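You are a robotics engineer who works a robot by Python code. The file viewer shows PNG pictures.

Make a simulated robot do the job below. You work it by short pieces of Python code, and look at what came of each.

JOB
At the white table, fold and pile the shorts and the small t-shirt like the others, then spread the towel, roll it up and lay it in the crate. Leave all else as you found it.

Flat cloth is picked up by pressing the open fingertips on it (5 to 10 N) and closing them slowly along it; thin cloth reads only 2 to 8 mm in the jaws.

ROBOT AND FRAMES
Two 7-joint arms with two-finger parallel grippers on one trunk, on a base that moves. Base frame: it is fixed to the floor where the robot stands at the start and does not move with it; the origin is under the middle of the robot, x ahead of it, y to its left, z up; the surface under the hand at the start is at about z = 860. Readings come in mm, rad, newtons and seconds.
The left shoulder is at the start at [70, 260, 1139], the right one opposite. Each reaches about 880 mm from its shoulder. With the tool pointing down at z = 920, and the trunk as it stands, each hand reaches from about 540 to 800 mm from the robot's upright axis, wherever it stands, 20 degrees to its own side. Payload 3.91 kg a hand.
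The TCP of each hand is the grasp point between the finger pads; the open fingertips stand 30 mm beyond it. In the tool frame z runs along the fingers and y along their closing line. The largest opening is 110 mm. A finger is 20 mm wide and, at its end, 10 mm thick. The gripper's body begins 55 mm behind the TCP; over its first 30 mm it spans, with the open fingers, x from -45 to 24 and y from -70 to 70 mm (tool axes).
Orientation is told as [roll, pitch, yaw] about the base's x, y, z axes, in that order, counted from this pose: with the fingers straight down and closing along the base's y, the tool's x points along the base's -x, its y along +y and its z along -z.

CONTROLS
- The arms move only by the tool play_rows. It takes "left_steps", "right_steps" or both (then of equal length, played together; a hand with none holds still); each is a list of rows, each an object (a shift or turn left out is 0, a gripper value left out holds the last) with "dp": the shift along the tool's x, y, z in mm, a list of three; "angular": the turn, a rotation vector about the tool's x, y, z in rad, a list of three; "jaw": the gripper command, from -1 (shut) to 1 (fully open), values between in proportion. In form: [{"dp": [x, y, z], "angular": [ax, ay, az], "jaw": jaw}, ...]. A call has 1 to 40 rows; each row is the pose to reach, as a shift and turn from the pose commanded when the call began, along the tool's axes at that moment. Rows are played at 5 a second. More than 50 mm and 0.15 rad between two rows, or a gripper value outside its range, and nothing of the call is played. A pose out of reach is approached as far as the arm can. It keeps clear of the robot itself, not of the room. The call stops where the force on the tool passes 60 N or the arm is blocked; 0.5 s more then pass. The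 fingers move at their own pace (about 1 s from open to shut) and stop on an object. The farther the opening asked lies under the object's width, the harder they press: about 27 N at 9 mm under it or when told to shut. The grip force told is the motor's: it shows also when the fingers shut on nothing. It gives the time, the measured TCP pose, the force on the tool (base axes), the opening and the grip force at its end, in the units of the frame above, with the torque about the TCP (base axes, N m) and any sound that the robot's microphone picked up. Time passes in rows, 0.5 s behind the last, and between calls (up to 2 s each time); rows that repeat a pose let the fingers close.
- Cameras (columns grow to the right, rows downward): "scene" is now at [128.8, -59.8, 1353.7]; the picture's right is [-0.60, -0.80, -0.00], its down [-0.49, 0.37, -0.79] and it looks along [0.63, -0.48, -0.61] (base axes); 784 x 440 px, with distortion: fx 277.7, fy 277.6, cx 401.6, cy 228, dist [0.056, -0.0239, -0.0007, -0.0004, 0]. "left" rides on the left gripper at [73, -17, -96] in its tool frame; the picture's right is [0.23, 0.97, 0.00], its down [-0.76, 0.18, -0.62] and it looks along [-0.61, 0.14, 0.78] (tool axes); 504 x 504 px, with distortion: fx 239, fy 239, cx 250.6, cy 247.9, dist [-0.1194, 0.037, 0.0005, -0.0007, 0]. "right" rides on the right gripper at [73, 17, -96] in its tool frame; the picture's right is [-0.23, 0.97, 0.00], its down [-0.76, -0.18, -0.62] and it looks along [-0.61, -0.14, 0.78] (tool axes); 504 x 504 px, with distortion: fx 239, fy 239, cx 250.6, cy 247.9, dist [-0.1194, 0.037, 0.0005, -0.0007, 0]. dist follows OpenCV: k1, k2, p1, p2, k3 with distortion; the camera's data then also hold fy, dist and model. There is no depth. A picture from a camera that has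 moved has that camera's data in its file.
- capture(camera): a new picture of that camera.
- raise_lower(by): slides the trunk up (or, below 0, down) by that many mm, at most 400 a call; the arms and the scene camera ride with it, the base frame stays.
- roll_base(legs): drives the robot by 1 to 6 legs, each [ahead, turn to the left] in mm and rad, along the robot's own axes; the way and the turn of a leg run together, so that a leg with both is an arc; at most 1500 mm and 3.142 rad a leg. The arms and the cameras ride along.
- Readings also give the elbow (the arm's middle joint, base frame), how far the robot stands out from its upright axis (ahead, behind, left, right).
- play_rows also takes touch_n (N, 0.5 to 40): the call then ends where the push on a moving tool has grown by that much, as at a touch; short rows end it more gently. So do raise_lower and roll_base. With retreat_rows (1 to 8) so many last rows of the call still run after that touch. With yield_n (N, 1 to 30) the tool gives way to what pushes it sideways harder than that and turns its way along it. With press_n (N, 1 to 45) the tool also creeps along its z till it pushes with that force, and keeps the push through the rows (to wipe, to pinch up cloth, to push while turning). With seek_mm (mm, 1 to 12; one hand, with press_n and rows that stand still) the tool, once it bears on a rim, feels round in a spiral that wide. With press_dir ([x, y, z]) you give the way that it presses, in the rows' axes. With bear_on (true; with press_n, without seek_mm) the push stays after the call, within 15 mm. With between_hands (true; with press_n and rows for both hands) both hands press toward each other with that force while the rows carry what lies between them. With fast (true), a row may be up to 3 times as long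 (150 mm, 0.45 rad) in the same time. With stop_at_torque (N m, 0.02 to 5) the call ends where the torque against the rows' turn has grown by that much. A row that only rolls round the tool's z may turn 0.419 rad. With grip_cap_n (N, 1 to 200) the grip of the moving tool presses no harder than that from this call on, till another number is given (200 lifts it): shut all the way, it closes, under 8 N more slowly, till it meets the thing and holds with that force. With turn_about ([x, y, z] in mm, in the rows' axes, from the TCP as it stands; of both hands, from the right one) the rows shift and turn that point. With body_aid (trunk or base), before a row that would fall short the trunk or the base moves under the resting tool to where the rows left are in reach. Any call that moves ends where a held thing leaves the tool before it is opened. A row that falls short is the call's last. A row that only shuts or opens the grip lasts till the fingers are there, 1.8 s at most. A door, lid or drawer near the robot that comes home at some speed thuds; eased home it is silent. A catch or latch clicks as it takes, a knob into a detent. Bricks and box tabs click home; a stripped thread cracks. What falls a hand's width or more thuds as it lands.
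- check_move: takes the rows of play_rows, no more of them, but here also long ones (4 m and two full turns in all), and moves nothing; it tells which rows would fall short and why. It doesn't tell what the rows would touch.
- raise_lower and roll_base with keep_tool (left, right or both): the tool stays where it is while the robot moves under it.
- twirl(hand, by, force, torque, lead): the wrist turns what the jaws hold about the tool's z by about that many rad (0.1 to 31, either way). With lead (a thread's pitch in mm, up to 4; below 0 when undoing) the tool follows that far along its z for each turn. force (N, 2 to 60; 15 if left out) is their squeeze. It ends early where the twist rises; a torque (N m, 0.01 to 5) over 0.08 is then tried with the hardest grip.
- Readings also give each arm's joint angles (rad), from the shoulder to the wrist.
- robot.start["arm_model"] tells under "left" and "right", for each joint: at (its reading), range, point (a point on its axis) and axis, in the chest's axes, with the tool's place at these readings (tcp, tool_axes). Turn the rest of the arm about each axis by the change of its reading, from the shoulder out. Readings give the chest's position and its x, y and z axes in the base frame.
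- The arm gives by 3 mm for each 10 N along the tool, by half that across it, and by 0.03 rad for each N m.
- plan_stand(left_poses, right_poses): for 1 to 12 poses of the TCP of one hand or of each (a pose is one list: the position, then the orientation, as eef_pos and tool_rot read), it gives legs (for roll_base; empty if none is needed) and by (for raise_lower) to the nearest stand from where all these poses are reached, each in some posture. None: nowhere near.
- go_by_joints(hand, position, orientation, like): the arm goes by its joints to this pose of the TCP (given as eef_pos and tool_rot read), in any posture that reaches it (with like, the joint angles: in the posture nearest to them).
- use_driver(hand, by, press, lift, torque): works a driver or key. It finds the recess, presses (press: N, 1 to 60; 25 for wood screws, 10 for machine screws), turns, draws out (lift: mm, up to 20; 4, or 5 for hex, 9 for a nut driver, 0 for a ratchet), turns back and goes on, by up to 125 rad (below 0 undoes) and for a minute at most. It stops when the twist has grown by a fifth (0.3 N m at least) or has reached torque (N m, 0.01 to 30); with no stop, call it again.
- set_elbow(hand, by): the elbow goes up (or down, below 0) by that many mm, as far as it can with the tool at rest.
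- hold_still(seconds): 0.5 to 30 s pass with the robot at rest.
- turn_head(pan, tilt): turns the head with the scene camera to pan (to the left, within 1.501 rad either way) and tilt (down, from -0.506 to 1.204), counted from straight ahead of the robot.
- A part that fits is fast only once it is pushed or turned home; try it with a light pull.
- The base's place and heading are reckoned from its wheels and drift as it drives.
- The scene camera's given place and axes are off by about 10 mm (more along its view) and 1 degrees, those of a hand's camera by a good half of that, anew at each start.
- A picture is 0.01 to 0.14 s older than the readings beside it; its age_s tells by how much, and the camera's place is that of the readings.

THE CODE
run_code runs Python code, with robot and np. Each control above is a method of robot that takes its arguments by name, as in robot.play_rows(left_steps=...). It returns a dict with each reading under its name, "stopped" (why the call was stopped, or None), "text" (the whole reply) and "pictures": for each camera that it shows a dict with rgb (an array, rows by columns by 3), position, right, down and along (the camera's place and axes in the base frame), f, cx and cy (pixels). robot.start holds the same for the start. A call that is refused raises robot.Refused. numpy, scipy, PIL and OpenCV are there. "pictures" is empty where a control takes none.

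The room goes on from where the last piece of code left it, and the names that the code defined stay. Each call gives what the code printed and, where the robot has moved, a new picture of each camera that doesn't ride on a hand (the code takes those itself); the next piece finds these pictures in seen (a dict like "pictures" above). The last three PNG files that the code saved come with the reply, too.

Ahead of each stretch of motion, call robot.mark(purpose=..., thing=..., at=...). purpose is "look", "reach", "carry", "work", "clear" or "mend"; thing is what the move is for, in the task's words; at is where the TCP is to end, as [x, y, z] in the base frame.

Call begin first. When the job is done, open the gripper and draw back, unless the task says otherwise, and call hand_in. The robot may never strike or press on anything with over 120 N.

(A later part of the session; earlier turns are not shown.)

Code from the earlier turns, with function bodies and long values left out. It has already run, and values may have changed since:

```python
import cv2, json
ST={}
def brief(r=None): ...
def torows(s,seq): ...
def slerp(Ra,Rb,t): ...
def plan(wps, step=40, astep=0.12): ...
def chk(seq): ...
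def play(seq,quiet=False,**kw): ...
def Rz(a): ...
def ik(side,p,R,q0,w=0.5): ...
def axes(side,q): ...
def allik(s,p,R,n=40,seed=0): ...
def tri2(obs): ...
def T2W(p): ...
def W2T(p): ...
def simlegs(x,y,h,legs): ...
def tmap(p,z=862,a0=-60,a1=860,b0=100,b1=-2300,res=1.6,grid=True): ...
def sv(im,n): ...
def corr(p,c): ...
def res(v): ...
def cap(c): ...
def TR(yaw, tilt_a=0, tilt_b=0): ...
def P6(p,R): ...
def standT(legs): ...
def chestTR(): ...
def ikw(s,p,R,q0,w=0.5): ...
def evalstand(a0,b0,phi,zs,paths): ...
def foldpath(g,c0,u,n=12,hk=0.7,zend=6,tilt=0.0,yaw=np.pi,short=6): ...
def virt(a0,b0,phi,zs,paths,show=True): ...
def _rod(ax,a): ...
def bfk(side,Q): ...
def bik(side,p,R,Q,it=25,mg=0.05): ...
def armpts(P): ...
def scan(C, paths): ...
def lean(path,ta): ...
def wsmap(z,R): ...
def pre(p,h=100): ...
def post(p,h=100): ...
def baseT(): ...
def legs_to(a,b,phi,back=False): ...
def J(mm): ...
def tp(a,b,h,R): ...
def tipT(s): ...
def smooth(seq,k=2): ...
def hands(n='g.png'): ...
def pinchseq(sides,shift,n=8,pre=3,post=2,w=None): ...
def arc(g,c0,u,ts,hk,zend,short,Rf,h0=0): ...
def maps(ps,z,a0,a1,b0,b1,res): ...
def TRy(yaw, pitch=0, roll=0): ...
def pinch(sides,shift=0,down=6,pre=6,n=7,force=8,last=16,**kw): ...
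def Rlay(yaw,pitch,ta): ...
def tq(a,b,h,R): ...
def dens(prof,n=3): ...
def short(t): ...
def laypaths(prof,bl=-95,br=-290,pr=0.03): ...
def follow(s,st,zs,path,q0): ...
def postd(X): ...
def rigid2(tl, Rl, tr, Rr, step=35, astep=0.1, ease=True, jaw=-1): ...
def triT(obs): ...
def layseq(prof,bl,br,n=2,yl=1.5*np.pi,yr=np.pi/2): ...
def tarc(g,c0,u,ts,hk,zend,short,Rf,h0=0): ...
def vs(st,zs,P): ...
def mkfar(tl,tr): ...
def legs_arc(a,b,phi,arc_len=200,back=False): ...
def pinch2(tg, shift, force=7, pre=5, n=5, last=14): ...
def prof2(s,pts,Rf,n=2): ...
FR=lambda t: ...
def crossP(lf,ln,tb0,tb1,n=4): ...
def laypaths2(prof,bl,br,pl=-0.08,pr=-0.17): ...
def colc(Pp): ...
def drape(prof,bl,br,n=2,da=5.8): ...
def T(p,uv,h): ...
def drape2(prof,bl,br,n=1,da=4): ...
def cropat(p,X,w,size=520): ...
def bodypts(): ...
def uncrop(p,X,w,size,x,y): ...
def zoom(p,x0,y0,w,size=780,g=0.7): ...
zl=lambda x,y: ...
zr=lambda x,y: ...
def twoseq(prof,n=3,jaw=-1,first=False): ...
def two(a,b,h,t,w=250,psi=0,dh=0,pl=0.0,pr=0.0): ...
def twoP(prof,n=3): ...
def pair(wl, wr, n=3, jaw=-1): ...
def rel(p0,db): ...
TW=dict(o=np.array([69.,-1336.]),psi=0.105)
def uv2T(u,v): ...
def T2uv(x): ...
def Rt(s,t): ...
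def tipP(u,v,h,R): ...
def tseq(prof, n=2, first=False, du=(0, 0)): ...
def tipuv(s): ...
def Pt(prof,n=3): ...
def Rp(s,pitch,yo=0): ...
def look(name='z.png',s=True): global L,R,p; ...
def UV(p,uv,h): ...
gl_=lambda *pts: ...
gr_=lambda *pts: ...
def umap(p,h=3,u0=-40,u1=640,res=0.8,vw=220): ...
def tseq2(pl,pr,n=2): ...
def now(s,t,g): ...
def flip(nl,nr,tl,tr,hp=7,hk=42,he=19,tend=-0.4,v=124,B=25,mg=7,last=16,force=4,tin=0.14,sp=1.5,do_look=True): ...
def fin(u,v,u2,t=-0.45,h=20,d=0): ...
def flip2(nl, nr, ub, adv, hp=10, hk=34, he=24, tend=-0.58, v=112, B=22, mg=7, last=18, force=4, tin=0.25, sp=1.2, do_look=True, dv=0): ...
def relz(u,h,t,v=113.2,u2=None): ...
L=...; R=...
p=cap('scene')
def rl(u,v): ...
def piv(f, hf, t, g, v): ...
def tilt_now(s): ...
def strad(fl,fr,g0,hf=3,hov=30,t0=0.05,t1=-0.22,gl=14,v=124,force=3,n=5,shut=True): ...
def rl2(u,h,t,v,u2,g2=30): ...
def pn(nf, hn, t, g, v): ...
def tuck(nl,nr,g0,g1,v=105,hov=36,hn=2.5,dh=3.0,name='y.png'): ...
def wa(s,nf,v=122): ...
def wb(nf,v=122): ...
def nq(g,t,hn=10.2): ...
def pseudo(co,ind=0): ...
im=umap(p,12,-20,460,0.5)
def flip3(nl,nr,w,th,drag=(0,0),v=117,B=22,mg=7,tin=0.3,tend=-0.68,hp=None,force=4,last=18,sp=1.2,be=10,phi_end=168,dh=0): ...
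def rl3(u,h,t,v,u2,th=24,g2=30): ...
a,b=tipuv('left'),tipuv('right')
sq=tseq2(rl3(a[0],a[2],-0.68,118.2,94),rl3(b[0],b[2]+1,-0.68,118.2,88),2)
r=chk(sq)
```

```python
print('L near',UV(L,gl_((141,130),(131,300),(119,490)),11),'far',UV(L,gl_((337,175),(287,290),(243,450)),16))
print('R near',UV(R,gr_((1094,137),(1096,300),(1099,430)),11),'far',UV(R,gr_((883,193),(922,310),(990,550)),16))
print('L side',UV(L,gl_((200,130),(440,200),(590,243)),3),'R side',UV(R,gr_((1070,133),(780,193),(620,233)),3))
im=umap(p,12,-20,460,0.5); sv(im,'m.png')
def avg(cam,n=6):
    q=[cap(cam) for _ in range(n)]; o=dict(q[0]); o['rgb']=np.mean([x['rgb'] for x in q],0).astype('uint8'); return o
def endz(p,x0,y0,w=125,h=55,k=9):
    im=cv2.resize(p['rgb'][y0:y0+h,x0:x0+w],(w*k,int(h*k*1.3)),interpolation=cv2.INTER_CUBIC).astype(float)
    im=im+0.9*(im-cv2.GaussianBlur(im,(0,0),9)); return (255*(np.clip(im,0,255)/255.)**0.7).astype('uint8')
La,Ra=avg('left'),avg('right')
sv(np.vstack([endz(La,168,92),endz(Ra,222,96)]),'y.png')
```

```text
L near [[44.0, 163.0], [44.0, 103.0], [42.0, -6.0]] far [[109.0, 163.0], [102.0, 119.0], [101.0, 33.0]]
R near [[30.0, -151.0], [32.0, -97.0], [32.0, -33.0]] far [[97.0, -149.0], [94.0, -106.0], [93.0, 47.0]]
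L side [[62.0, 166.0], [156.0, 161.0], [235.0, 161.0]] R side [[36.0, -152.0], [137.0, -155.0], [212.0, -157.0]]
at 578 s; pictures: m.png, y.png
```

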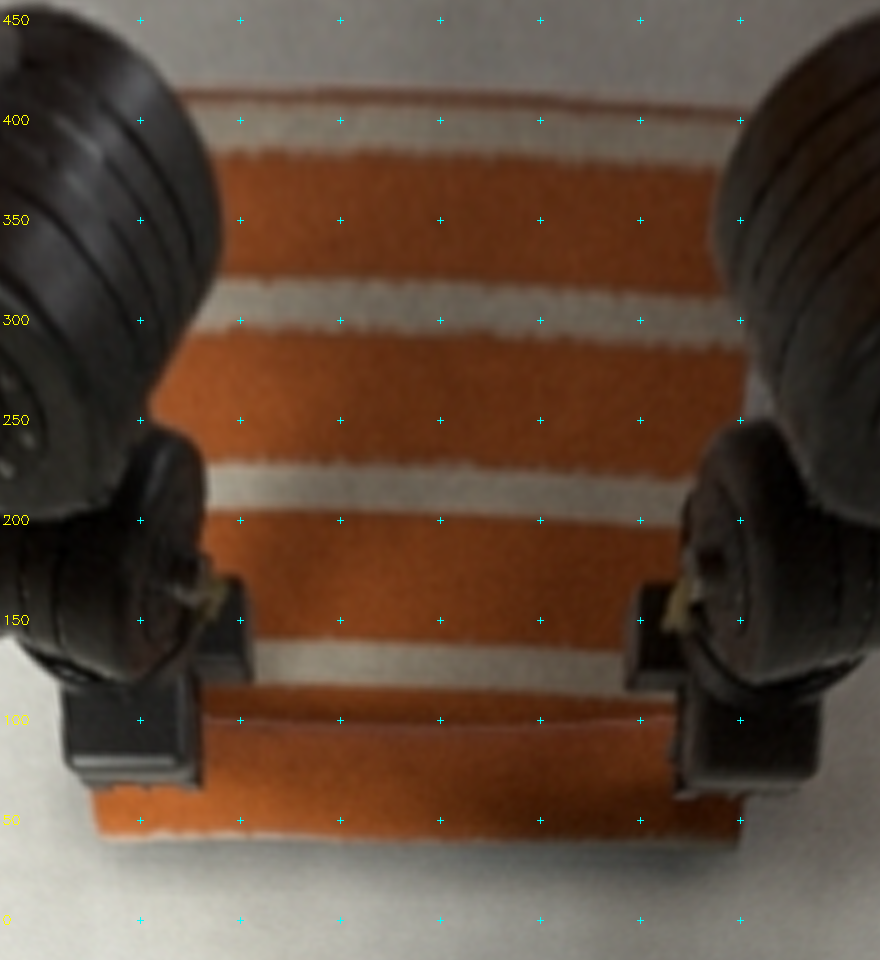

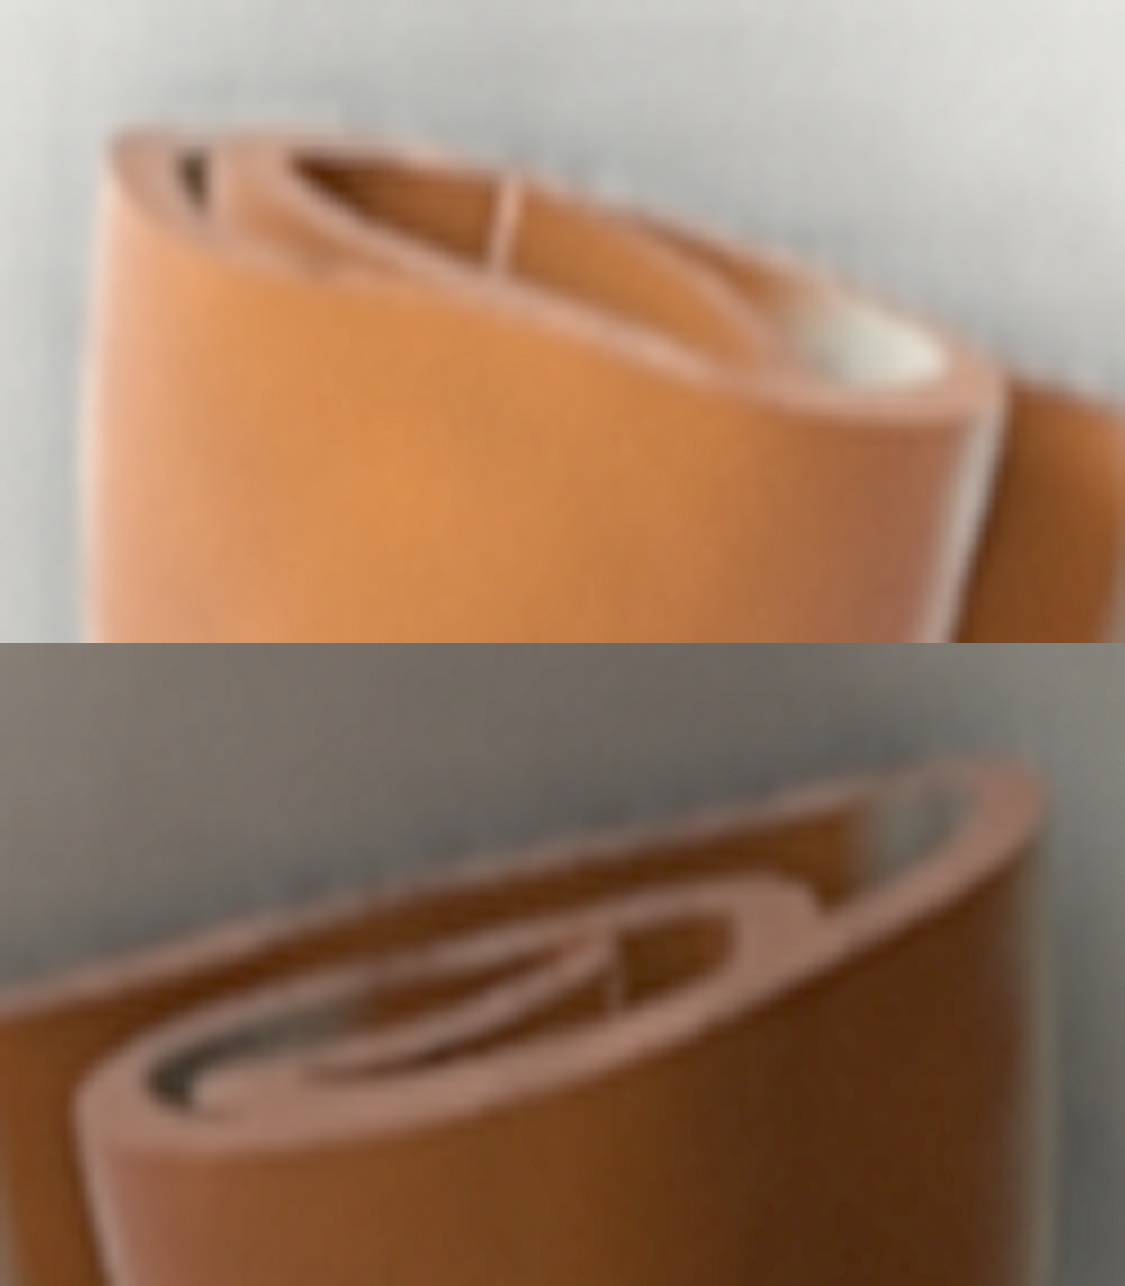

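```python
def reach(u,h,t,v=112):
    a=now('left',tilt_now('left'),30); b=now('right',tilt_now('right'),30)
    sq=tseq2([a,(u,h+25,t*0.5,30,v),(u,h,t,30,v)],[b,(u,h+25,t*0.5,30,v),(u,h,t,30,v)],4)
    r=robot.check_move(**{s+'_steps':torows(s,q) for s,q in sq.items()}); return 'every row' in r['text']
for u in (-40,-10,20,50,80,110,140):
    print(u,[(t,int(reach(u,17,t))) for t in (-1.0,-0.9,-0.8,-0.7,-0.3,0,0.2,0.35,0.5)])
print([(j['range']) for j in robot.start['arm_model']['left']['joints']] if 'joints' in robot.start['arm_model']['left'] else robot.start['arm_model']['left'])
```

```text
-40 [(-1.0, 1), (-0.9, 1), (-0.8, 1), (-0.7, 1), (-0.3, 1), (0, 1), (0.2, 1), (0.35, 0), (0.5, 0)]
-10 [(-1.0, 1), (-0.9, 1), (-0.8, 1), (-0.7, 1), (-0.3, 1), (0, 1), (0.2, 1), (0.35, 1), (0.5, 0)]
20 [(-1.0, 1), (-0.9, 1), (-0.8, 1), (-0.7, 1), (-0.3, 1), (0, 1), (0.2, 1), (0.35, 1), (0.5, 0)]
50 [(-1.0, 1), (-0.9, 1), (-0.8, 1), (-0.7, 1), (-0.3, 1), (0, 1), (0.2, 1), (0.35, 1), (0.5, 1)]
80 [(-1.0, 0), (-0.9, 1), (-0.8, 1), (-0.7, 1), (-0.3, 1), (0, 1), (0.2, 1), (0.35, 1), (0.5, 1)]
110 [(-1.0, 0), (-0.9, 0), (-0.8, 1), (-0.7, 1), (-0.3, 1), (0, 1), (0.2, 1), (0.35, 1), (0.5, 1)]
140 [(-1.0, 0), (-0.9, 0), (-0.8, 0), (-0.7, 1), (-0.3, 1), (0, 1), (0.2, 1), (0.35, 1), (0.5, 1)]
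{'at': [2.62306, -0.22585, -2.29214, 1.58703, -0.46688, 0.99362, -2.69409], 'range': [[-1.15192, 2.96706], [-0.40143, 2.56563], [-2.56563, 2.56563], [0.03491, 2.51327], [-1.46608, 1.46608], [-2.00713, 2.00713], [-3.00197, 3.00197]], 'point': [[69.9, 188.1, 0.0], [69.9, 260.4, 0.0], [124.7, 235.0, 96.1], [267.8, 153.1, 305.7], [395.0, -23.2, 218.7], [453.7, -51.2, 176.5], [453.8, -51.1, 121.5]], 'axis': [[0.0, -1.0, 0.0002], [-0.8686, 0.0001, 0.4956], [-0.483, 0.2236, -0.8466], [0.7255, 0.6435, -0.2439], [-0.4909, 0.2355, -0.8388], [0.4308, 0.9025, 0.0013], [-0.0019, -0.0005, 1.0]], 'slides': [False, False, False, False, False, False, False], 'tcp': [454.1, -51.1, -13.5], 'tool_axes': [[-1.0, -0.0021, -0.0019], [-0.0021, 1.0, 0.0005], [0.0019, 0.0005, -1.0]]}
at 578 s; pictures: scene
```

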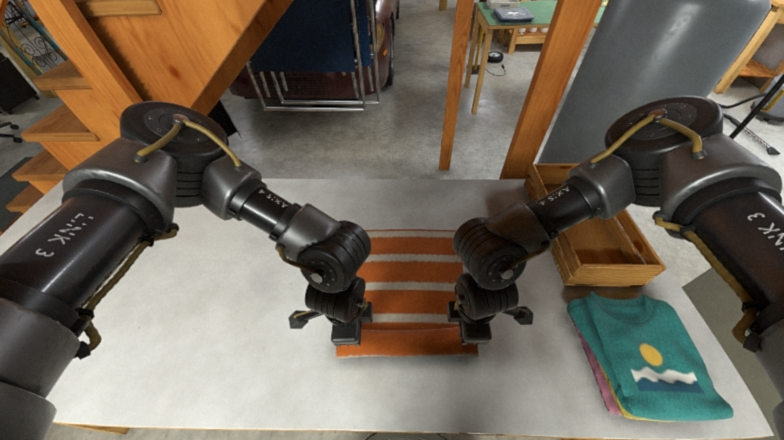

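```python
def bite4(nl,nr,B,hp,th,v=111,mg=6,tin=0.32,force=4,last=22):
    B=np.broadcast_to(B,2); G=(B+mg)/np.cos(tin); ul,ur=nl-mg+(B[0]+mg)/2,nr-mg+(B[1]+mg)/2
    def app(s,u,g0):
        u0,h0,_,_,v0=now(s,0,0); t0=tilt_now(s)
        return [(u0,h0,t0,ST[s+'_finger_gap'],v0),(u+0.15*(u0-u),max(h0-8,th+20),0.5*(t0+tin),g0,v),(u,th+9,tin,g0,v),(u,hp+5,tin,g0,v)]
    sq=tseq2(app('left',ul,G[0]),app('right',ur,G[1]),2)
    if 'every row' not in chk(sq)['text']: return False
    robot.mark(purpose='reach',thing='towel roll, near edge',at=list(sq['left'][-1][0]))
    play(sq,quiet=True)
    pinch2({'left':(*uv2T(ul,v),hp),'right':(*uv2T(ur,-v),hp)},{'left':1,'right':-1},force=force,pre=1,n=3,last=last)
    print(tipuv('left'),tipuv('right'))
    La,Ra=cap('left'),cap('right'); sv(np.hstack([zoom(La,130,65,240,600),zoom(Ra,130,65,240,600)]),'y.png')
    return min(ST['left_finger_gap'],ST['right_finger_gap'])>3.5
def carry4(D,adv,hk,he,tend=-0.88,v=111,sp=1.2,take=8):
    D=np.broadcast_to(D,2); adv=np.broadcast_to(adv,2)
    def car(s,d,ad):
        u0,_,h0=tipuv(s); tin=tilt_now(s); W=[(u0,h0,tin,0,v)]; ub=u0-d
        if d>5: W+=[(u0-0.5*(d+take),h0+4,tin-0.04,0,v+sp/2),(ub-take,h0+6,tin-0.12,0,v+sp)]
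        for x,y,z in zip([0.04,0.25,0.52,0.76,0.92,1],[0.5,0.83,1,0.85,0.45,0],[0.24,0.48,0.72,0.89,0.97,1]):
            hb=h0 if x<0.5 else he; W.append((ub+x*ad,hb+(hk-hb)*y,tin+(tend-tin)*z,0,v+sp))
        return W
    s2=tseq2(car('left',D[0],adv[0]),car('right',D[1],adv[1]),2)
    if 'every row' not in chk(s2)['text']: return
    robot.mark(purpose='work',thing='towel, roll it up',at=list(s2['left'][-1][0]))
    play(s2); TW['u']=tipuv('left')[0]-20; look(); print(tipuv('left'),tipuv('right'))
if bite4(40,34,(28,31),9.5,22) and min(ST['left_finger_gap'],ST['right_finger_gap'])>6.5: carry4((60,56),82,42,18)
```

```text
check(6 rows): every row is in reach
left [985.9, -1483.3, 906.4] [0.318, 0.0, -0.789] F [-0.7, -1.1, 3.6] gap 8.1 gf 24.9 elb [970.0, -1335.0, 1277.0] q [1.408, -0.044, -2.302, 2.128, -1.232, -0.764, 2.255]
right [1139.4, -1642.7, 905.5] [-0.321, -0.002, 2.355] F [-0.2, -0.5, 1.9] gap 8.8 gf 26.9 elb [1294.0, -1683.0, 1274.0] q [1.401, 0.045, -2.302, 2.154, -1.187, -0.819, 2.094]
t 581.3 base [798.6, -1795.9, 0.749] out [520.0, 280.0, 330.0, 340.0] chest [797.8, -1795.5, 1358.3]
>> left joints allow a turn about the tool's z of: [5.236, -0.698]
>> right joints allow a turn about the tool's z of: [0.873, -5.061]
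[ 64.8 110.4  15.9] [  61.5 -110.7   15. ]
check(16 rows): every row is in reach
left [1024.1, -1442.8, 899.0] [-0.878, -0.003, -0.787] F [1.8, -1.2, 3.7] gap 7.7 gf 23.8 elb [978.0, -1358.0, 1249.0] q [1.339, -0.11, -2.45, 0.937, -1.155, 1.075, 1.011]
right [1182.7, -1601.6, 898.5] [0.883, 0.002, 2.347] F [-1.0, 1.3, 1.4] gap 7.7 gf 26.2 elb [1228.0, -1639.0, 1241.0] q [1.318, -0.176, -2.569, 0.817, -1.241, 1.168, 0.831]
t 585.1 base [798.6, -1795.9, 0.749] out [620.0, 280.0, 320.0, 330.0] chest [798.1, -1795.3, 1358.5]
>> left joints allow a turn about the tool's z of: [4.189, -2.269]
>> right joints allow a turn about the tool's z of: [2.269, -3.84]
[ 88.  112.2  17.8] [  88.5 -112.1   17.4]
at 585 s; pictures: scene, y.png, z.png
```

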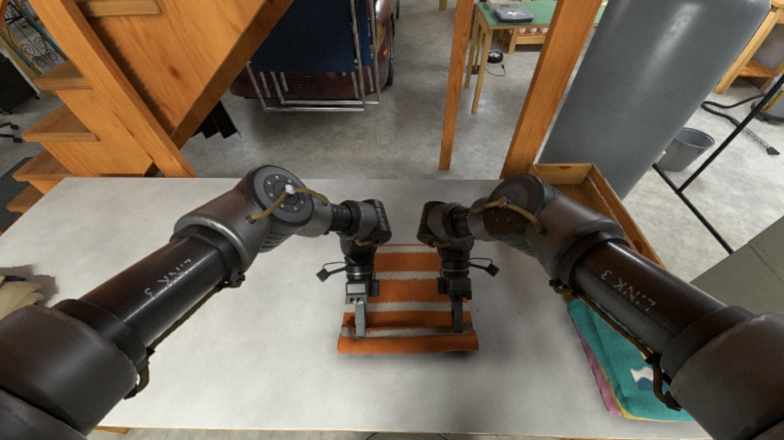

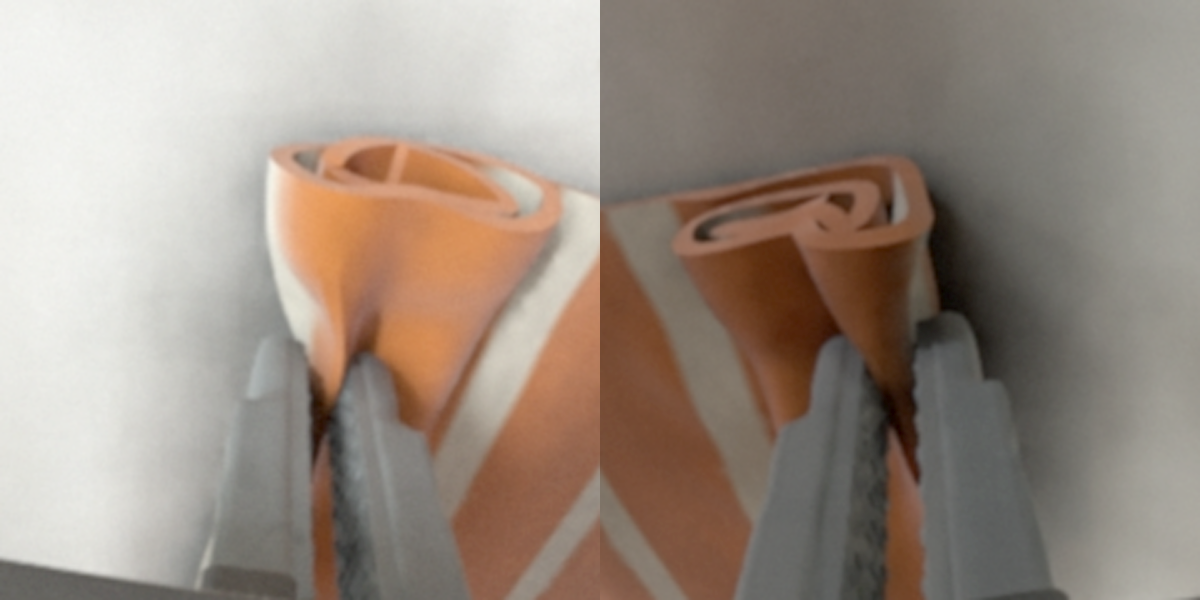

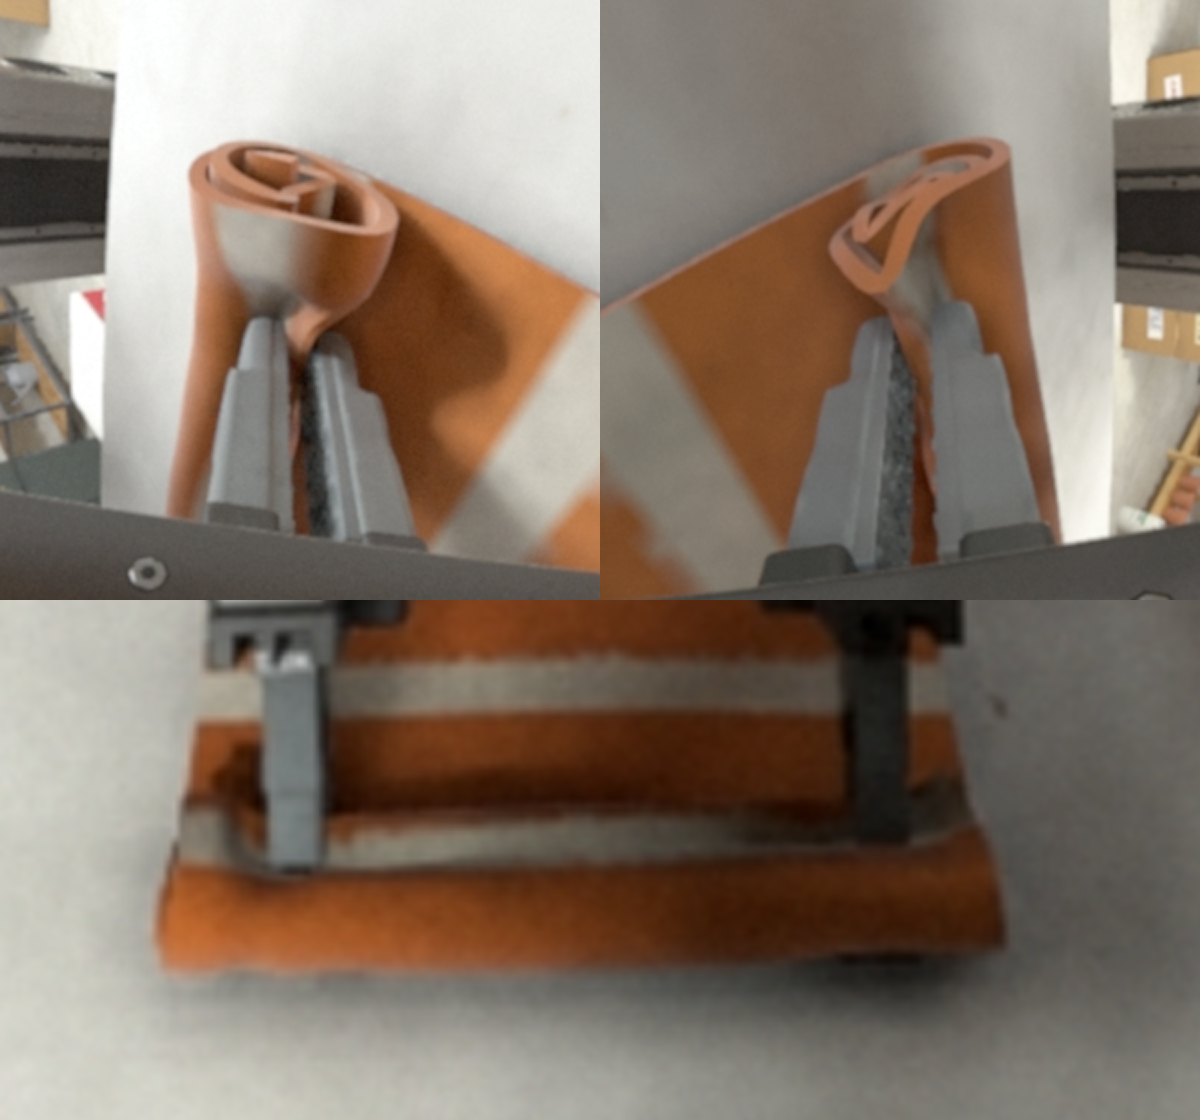

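```python
La,Ra=avg('left'),avg('right')
sv(np.hstack([zoom(La,195,95,125,600),zoom(Ra,190,95,125,600)]),'y.png')
print('L near',UV(L,gl_((191,175),(193,330),(168,500)),20),'R near',UV(R,gr_((1012,155),(1025,330),(1055,520)),20))
im=umap(p,14,-20,400,0.5); sv(im,'m.png')
```

```text
L near [[32.0, 147.0], [46.0, 94.0], [44.0, -8.0]] R near [[27.0, -145.0], [34.0, -84.0], [27.0, 40.0]]
at 585 s; pictures: y.png, m.png
```

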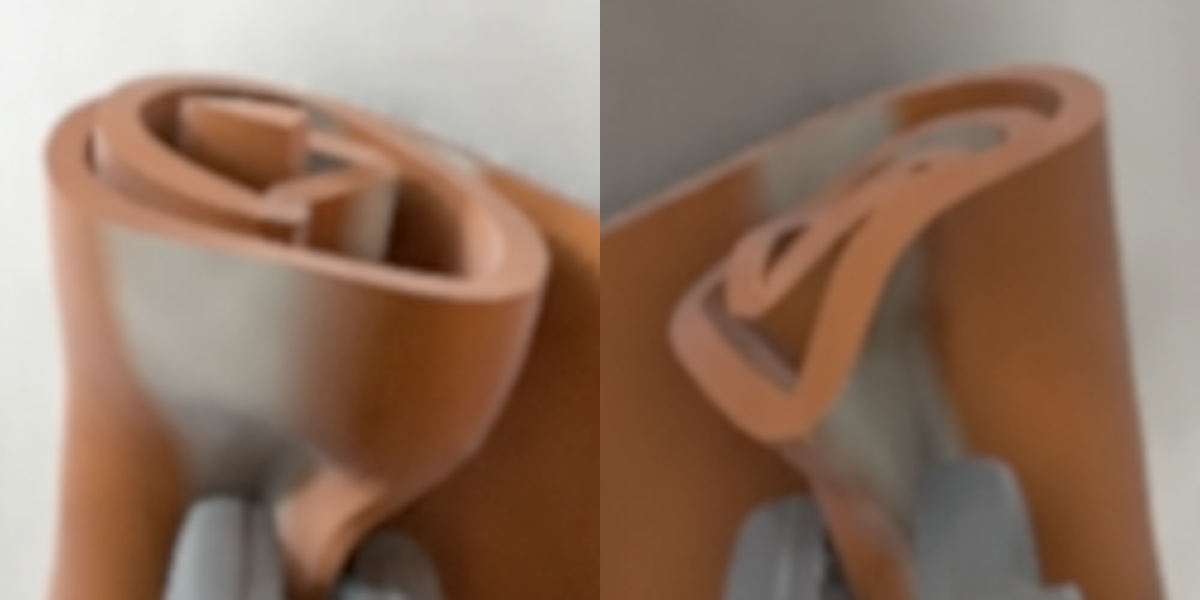

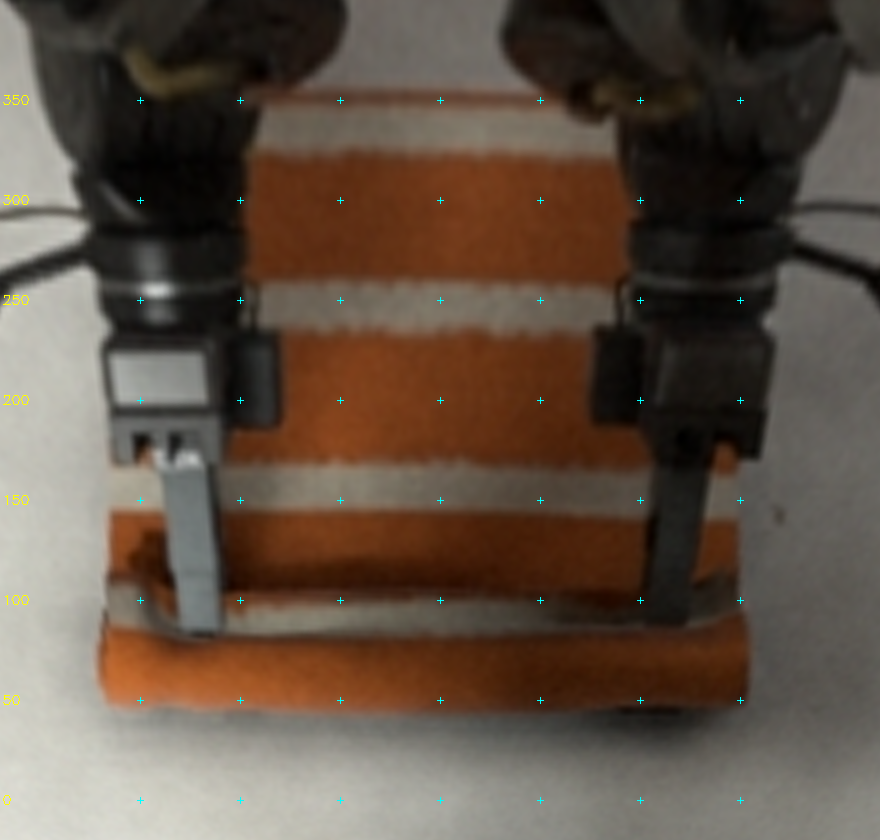

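```python
def rl4(u,h,t,v,u2,th=26,g2=34): return [(u,h,t,0,v),(u+2,h+2,t+0.02,16,v),(u+7,h+5,t+0.08,22,v),(u+19,h+15,t*0.65,26,v),(u+14,th+24,t*0.2,32,v),(u2,th+30,0.16,g2,v-1)]
def release4(u2,th=26,v=112.2,g2=34):
    a,b=tipuv('left'),tipuv('right'); u2=np.broadcast_to(u2,2)
    sq=tseq2(rl4(a[0],a[2],tilt_now('left'),v,u2[0],th,g2),rl4(b[0],b[2],tilt_now('right'),v,u2[1],th,g2),2)
    if 'every row' in chk(sq)['text']:
        robot.mark(purpose='work',thing='towel, roll it up',at=list(sq['left'][-1][0]))
        play(sq); look()
release4(64)
```

```text
check(10 rows): every row is in reach
Traceback (most recent call last):
  File "code211", line 8, in <module>
    release4(64)
    ~~~~~~~~^^^^
  File "code211", line 7, in release4
    play(sq); look()
    ~~~~^^^^
  File "code8", line 46, in play
    r=upd(robot.play_rows(**{s+'_steps':torows(s,q[a:b]) for s,q in seq.items()},**kw))
          ~~~~~~~~~~~~~~~^^^^^^^^^^^^^^^^^^^^^^^^^^^^^^^^^^^^^^^^^^^^^^^^^^^^^^^^^^^^^
Refused: row 7 steps farther than a row can; nothing moved
at 585 s; pictures: scene
```

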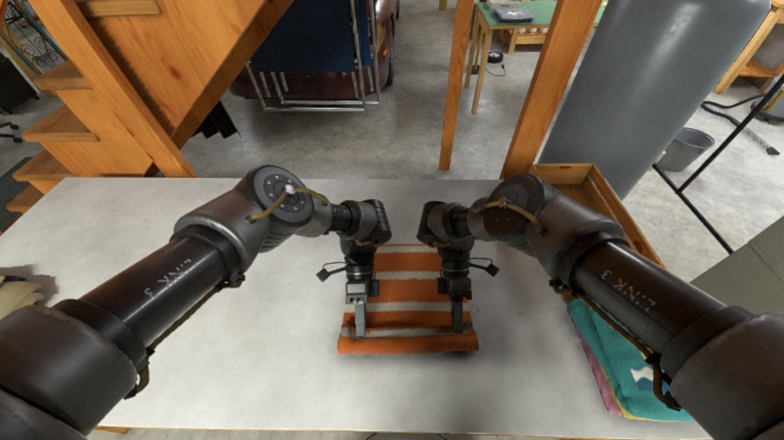

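```python
def rl4(u,h,t,v,u2,th=26,g2=34): return [(u,h,t,0,v),(u+2,h+2,t+0.02,16,v),(u+7,h+5,t+0.08,22,v),(u+19,h+15,t+0.28,26,v),(u+19,th+20,t+0.54,30,v),(0.5*(u+12+u2),th+28,t+0.79,g2,v),(u2,th+29,min(0.16,t+1.04),g2,v-1)]
release4(64)
```

```text
check(12 rows): every row is in reach
left [987.6, -1479.8, 945.7] [0.157, 0.002, -0.794] F [-0.3, -0.2, 0.0] gap 33.7 gf 0.0 elb [947.0, -1298.0, 1315.0] q [1.499, 0.077, -2.164, 2.173, -1.182, -0.522, 2.089]
right [1145.0, -1638.3, 946.4] [-0.161, 0.003, 2.36] F [0.2, -0.6, -0.3] gap 35.2 gf 0.0 elb [1327.0, -1713.0, 1303.0] q [1.463, 0.173, -2.108, 2.183, -1.227, -0.546, 1.944]
t 588.5 base [798.6, -1795.9, 0.749] out [520.0, 280.0, 350.0, 380.0] chest [798.3, -1795.5, 1359.1]
>> left joints allow a turn about the tool's z of: [5.061, -0.873]
>> right joints allow a turn about the tool's z of: [1.047, -4.887]
at 588 s; pictures: scene, z.png
```

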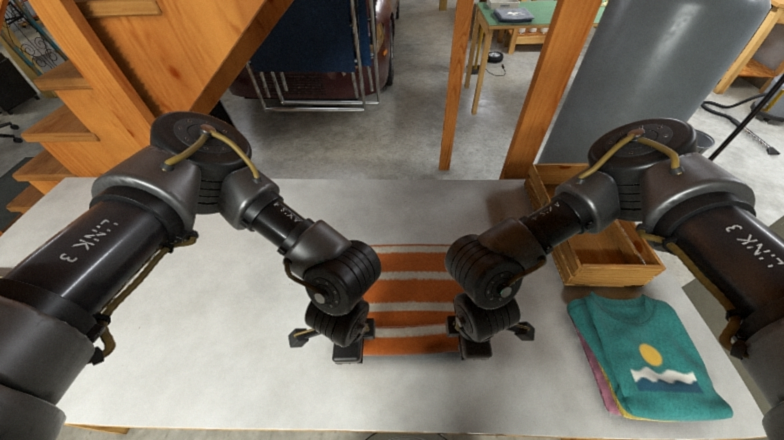

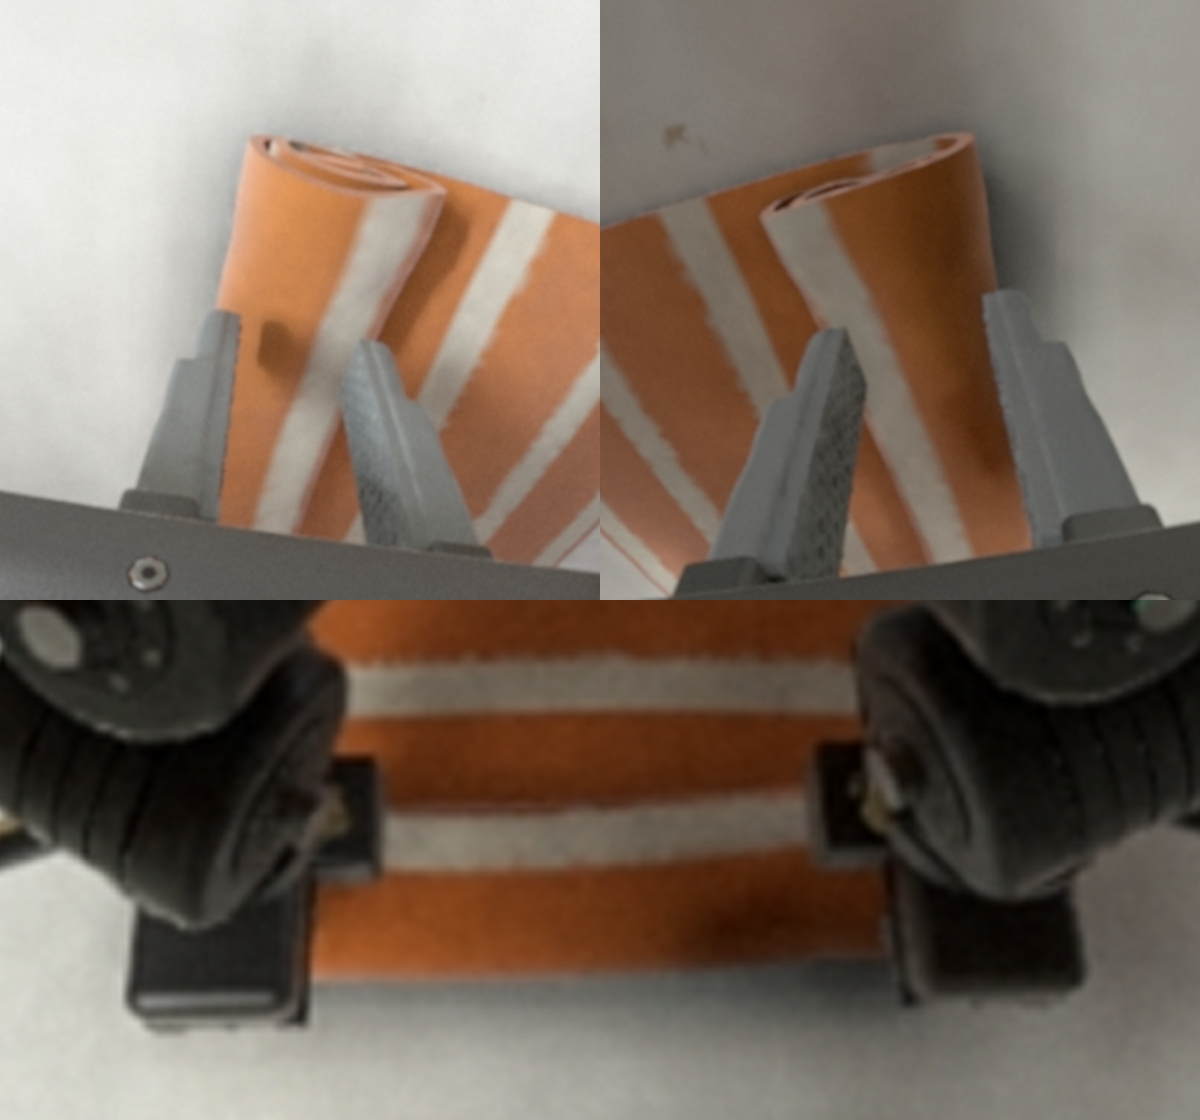

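```python
print('L near',UV(L,gl_((252,140),(219,300)),12),'far',UV(L,gl_((446,192),(381,335),(297,530)),17))
print('R near',UV(R,gr_((972,137),(997,285)),12),'far',UV(R,gr_((761,217),(819,327),(930,560)),17))
print('L side',UV(L,gl_((300,142),(480,190),(590,218)),3),'R side',UV(R,gr_((950,133),(760,180),(620,217)),3))
im=umap(p,16,-20,400,0.5); sv(im,'m.png')
La,Ra=avg('left'),avg('right')
sv(np.vstack([endz(La,222,95),endz(Ra,162,98)]),'y.png')
```

```text
L near [[50.0, 162.0], [49.0, 104.0]] far [[121.0, 161.0], [117.0, 101.0], [114.0, -31.0]]
R near [[43.0, -154.0], [42.0, -105.0]] far [[117.0, -146.0], [112.0, -101.0], [102.0, 57.0]]
L side [[68.0, 163.0], [143.0, 163.0], [200.0, 164.0]] R side [[50.0, -156.0], [120.0, -156.0], [186.0, -157.0]]
at 588 s; pictures: m.png, y.png
```

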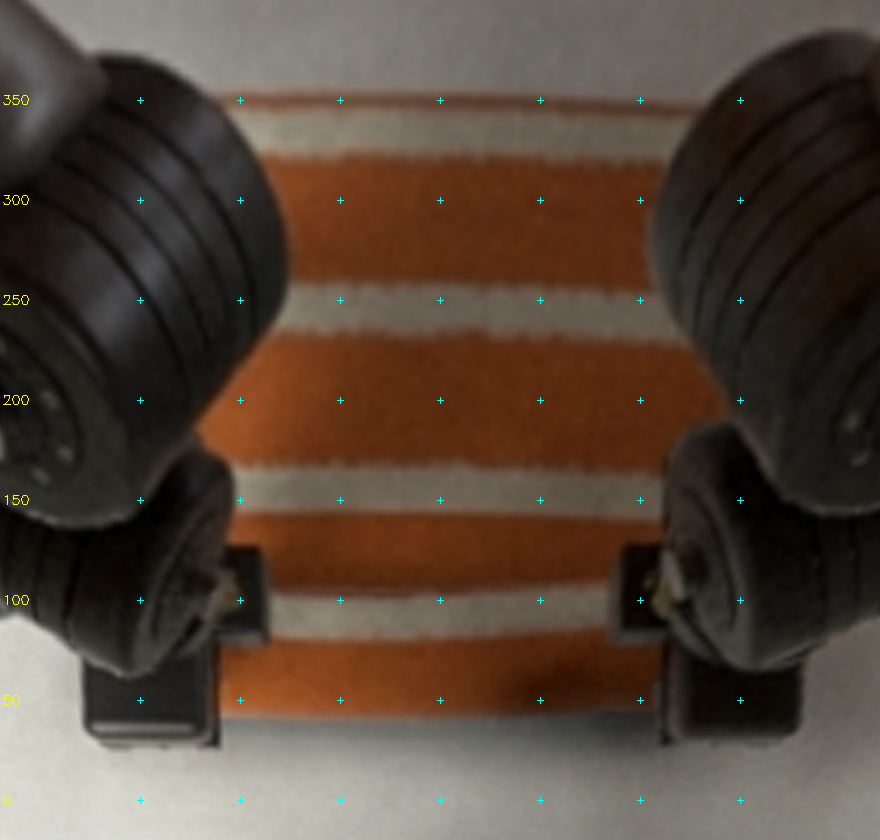

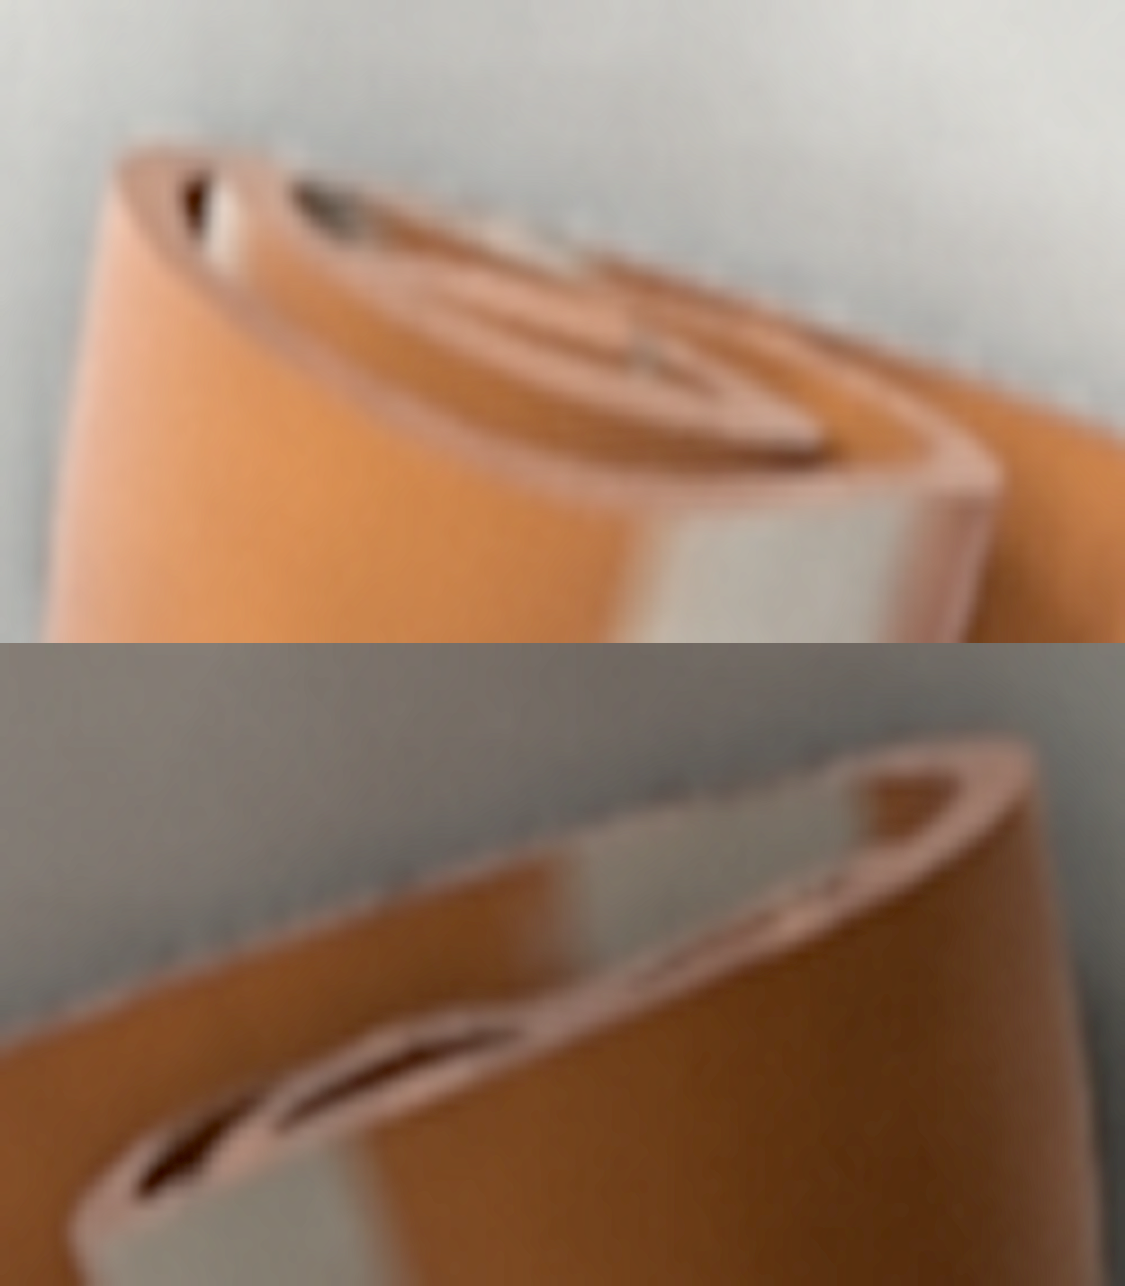

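```python
if bite4(44,44,(30,31),11.5,25) and min(ST['left_finger_gap'],ST['right_finger_gap'])>6.5: carry4((68,70),87,45,20)
```

```text
check(6 rows): every row is in reach
left [988.3, -1480.2, 909.8] [0.319, -0.004, -0.785] F [-0.1, -3.1, 5.2] gap 9.9 gf 26.5 elb [965.0, -1328.0, 1276.0] q [1.405, -0.019, -2.274, 2.129, -1.251, -0.764, 2.239]
right [1146.5, -1635.8, 909.8] [-0.316, -0.005, 2.349] F [-2.0, -0.4, 4.0] gap 9.0 gf 27.0 elb [1303.0, -1691.0, 1279.0] q [1.412, 0.079, -2.271, 2.142, -1.178, -0.792, 2.042]
t 592.7 base [798.6, -1795.9, 0.749] out [520.0, 280.0, 330.0, 350.0] chest [797.8, -1795.9, 1358.2]
>> left joints allow a turn about the tool's z of: [5.236, -0.698]
>> right joints allow a turn about the tool's z of: [0.873, -5.061]
[ 68.7 110.9  19.3] [  71.2 -110.8   19.2]
check(16 rows): every row is in reach
left [1025.3, -1442.5, 900.9] [-0.881, 0.0, -0.784] F [0.9, -2.1, 2.9] gap 8.8 gf 23.4 elb [978.0, -1359.0, 1251.0] q [1.34, -0.113, -2.459, 0.932, -1.152, 1.087, 1.016]
right [1182.8, -1600.6, 901.3] [0.878, 0.002, 2.349] F [-1.3, 2.0, 1.7] gap 7.9 gf 25.8 elb [1231.0, -1640.0, 1244.0] q [1.326, -0.169, -2.552, 0.834, -1.241, 1.148, 0.838]
t 596.4 base [798.6, -1795.9, 0.749] out [620.0, 280.0, 320.0, 330.0] chest [798.1, -1795.3, 1359.1]
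>> left joints allow a turn about the tool's z of: [4.189, -2.269]
>> right joints allow a turn about the tool's z of: [2.269, -3.84]
[ 89.  111.5  19.8] [  89.4 -111.5   20.1]
at 597 s; pictures: scene, y.png, z.png
```

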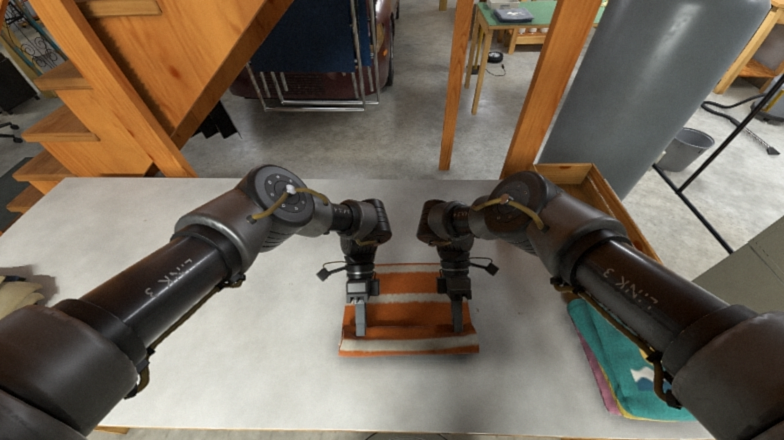

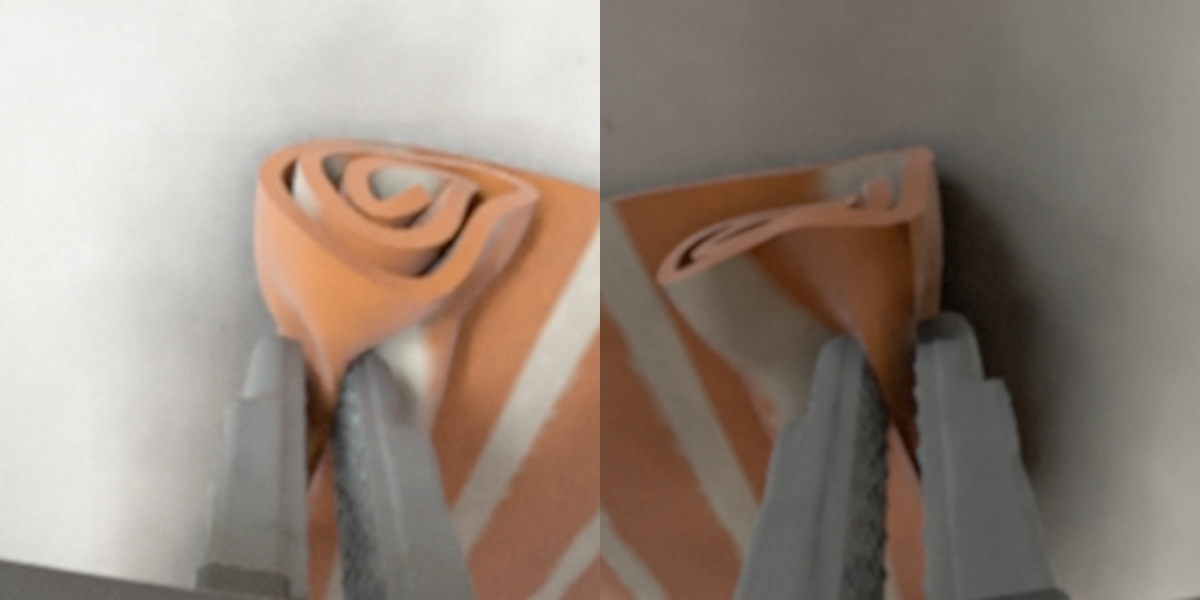

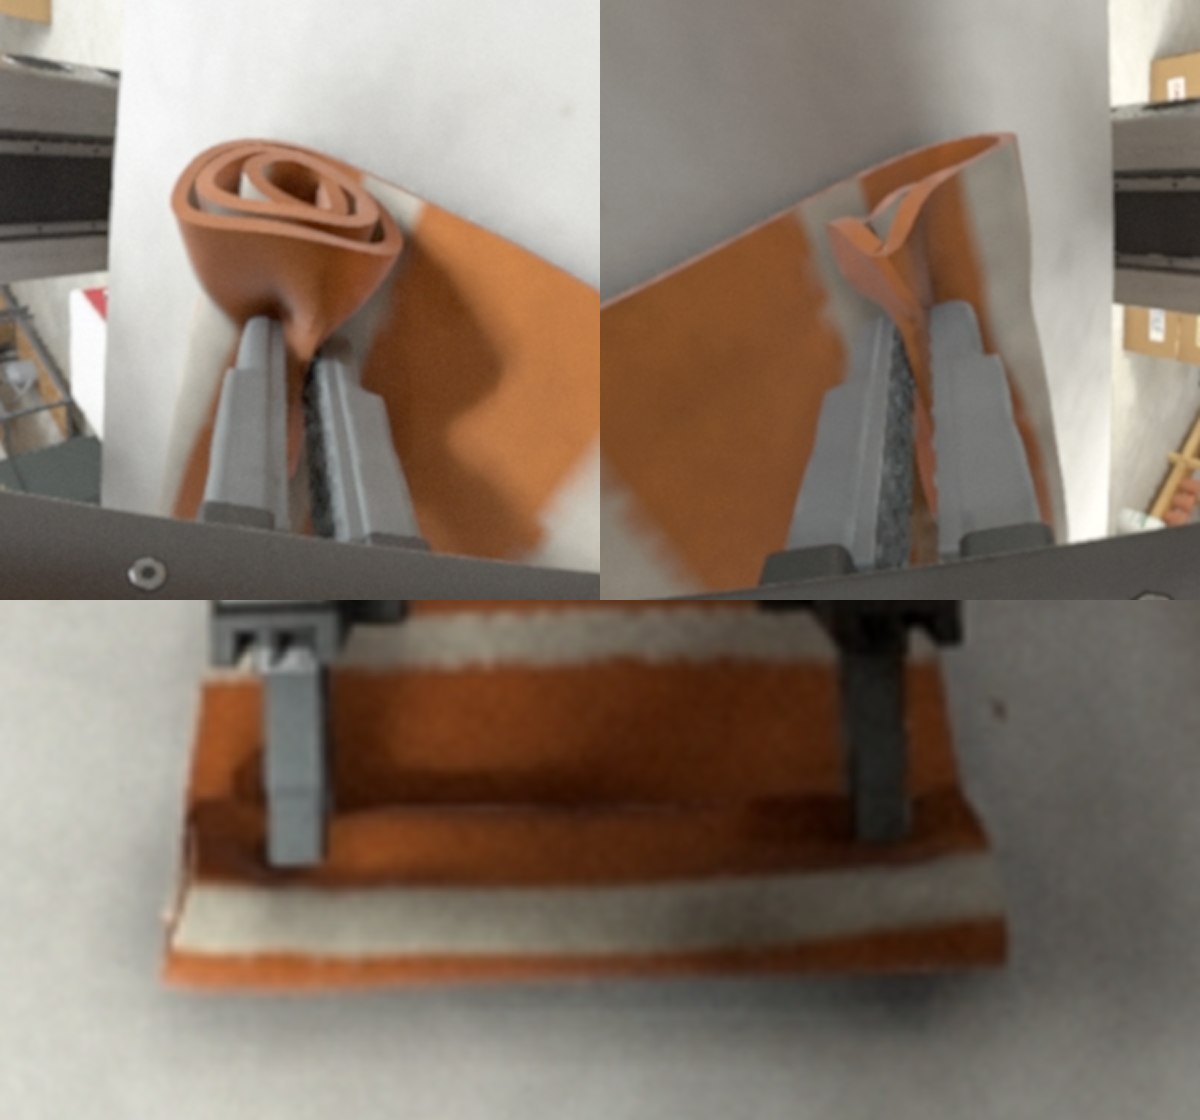

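```python
release4(60,th=30,g2=36)
```

```text
check(12 rows): every row is in reach
left [984.5, -1481.8, 949.1] [0.164, 0.007, -0.792] F [-0.5, -0.1, -0.1] gap 36.3 gf 0.2 elb [952.0, -1303.0, 1318.0] q [1.51, 0.059, -2.168, 2.196, -1.199, -0.527, 2.136]
right [1142.6, -1641.5, 948.8] [-0.161, 0.003, 2.361] F [0.2, -0.5, -0.2] gap 36.3 gf 0.1 elb [1326.0, -1712.0, 1304.0] q [1.47, 0.168, -2.112, 2.208, -1.234, -0.553, 1.972]
t 599.8 base [798.6, -1795.9, 0.749] out [520.0, 280.0, 340.0, 380.0] chest [798.6, -1794.4, 1358.5]
>> left joints allow a turn about the tool's z of: [5.061, -0.873]
>> right joints allow a turn about the tool's z of: [1.047, -4.887]
at 600 s; pictures: scene, z.png
```

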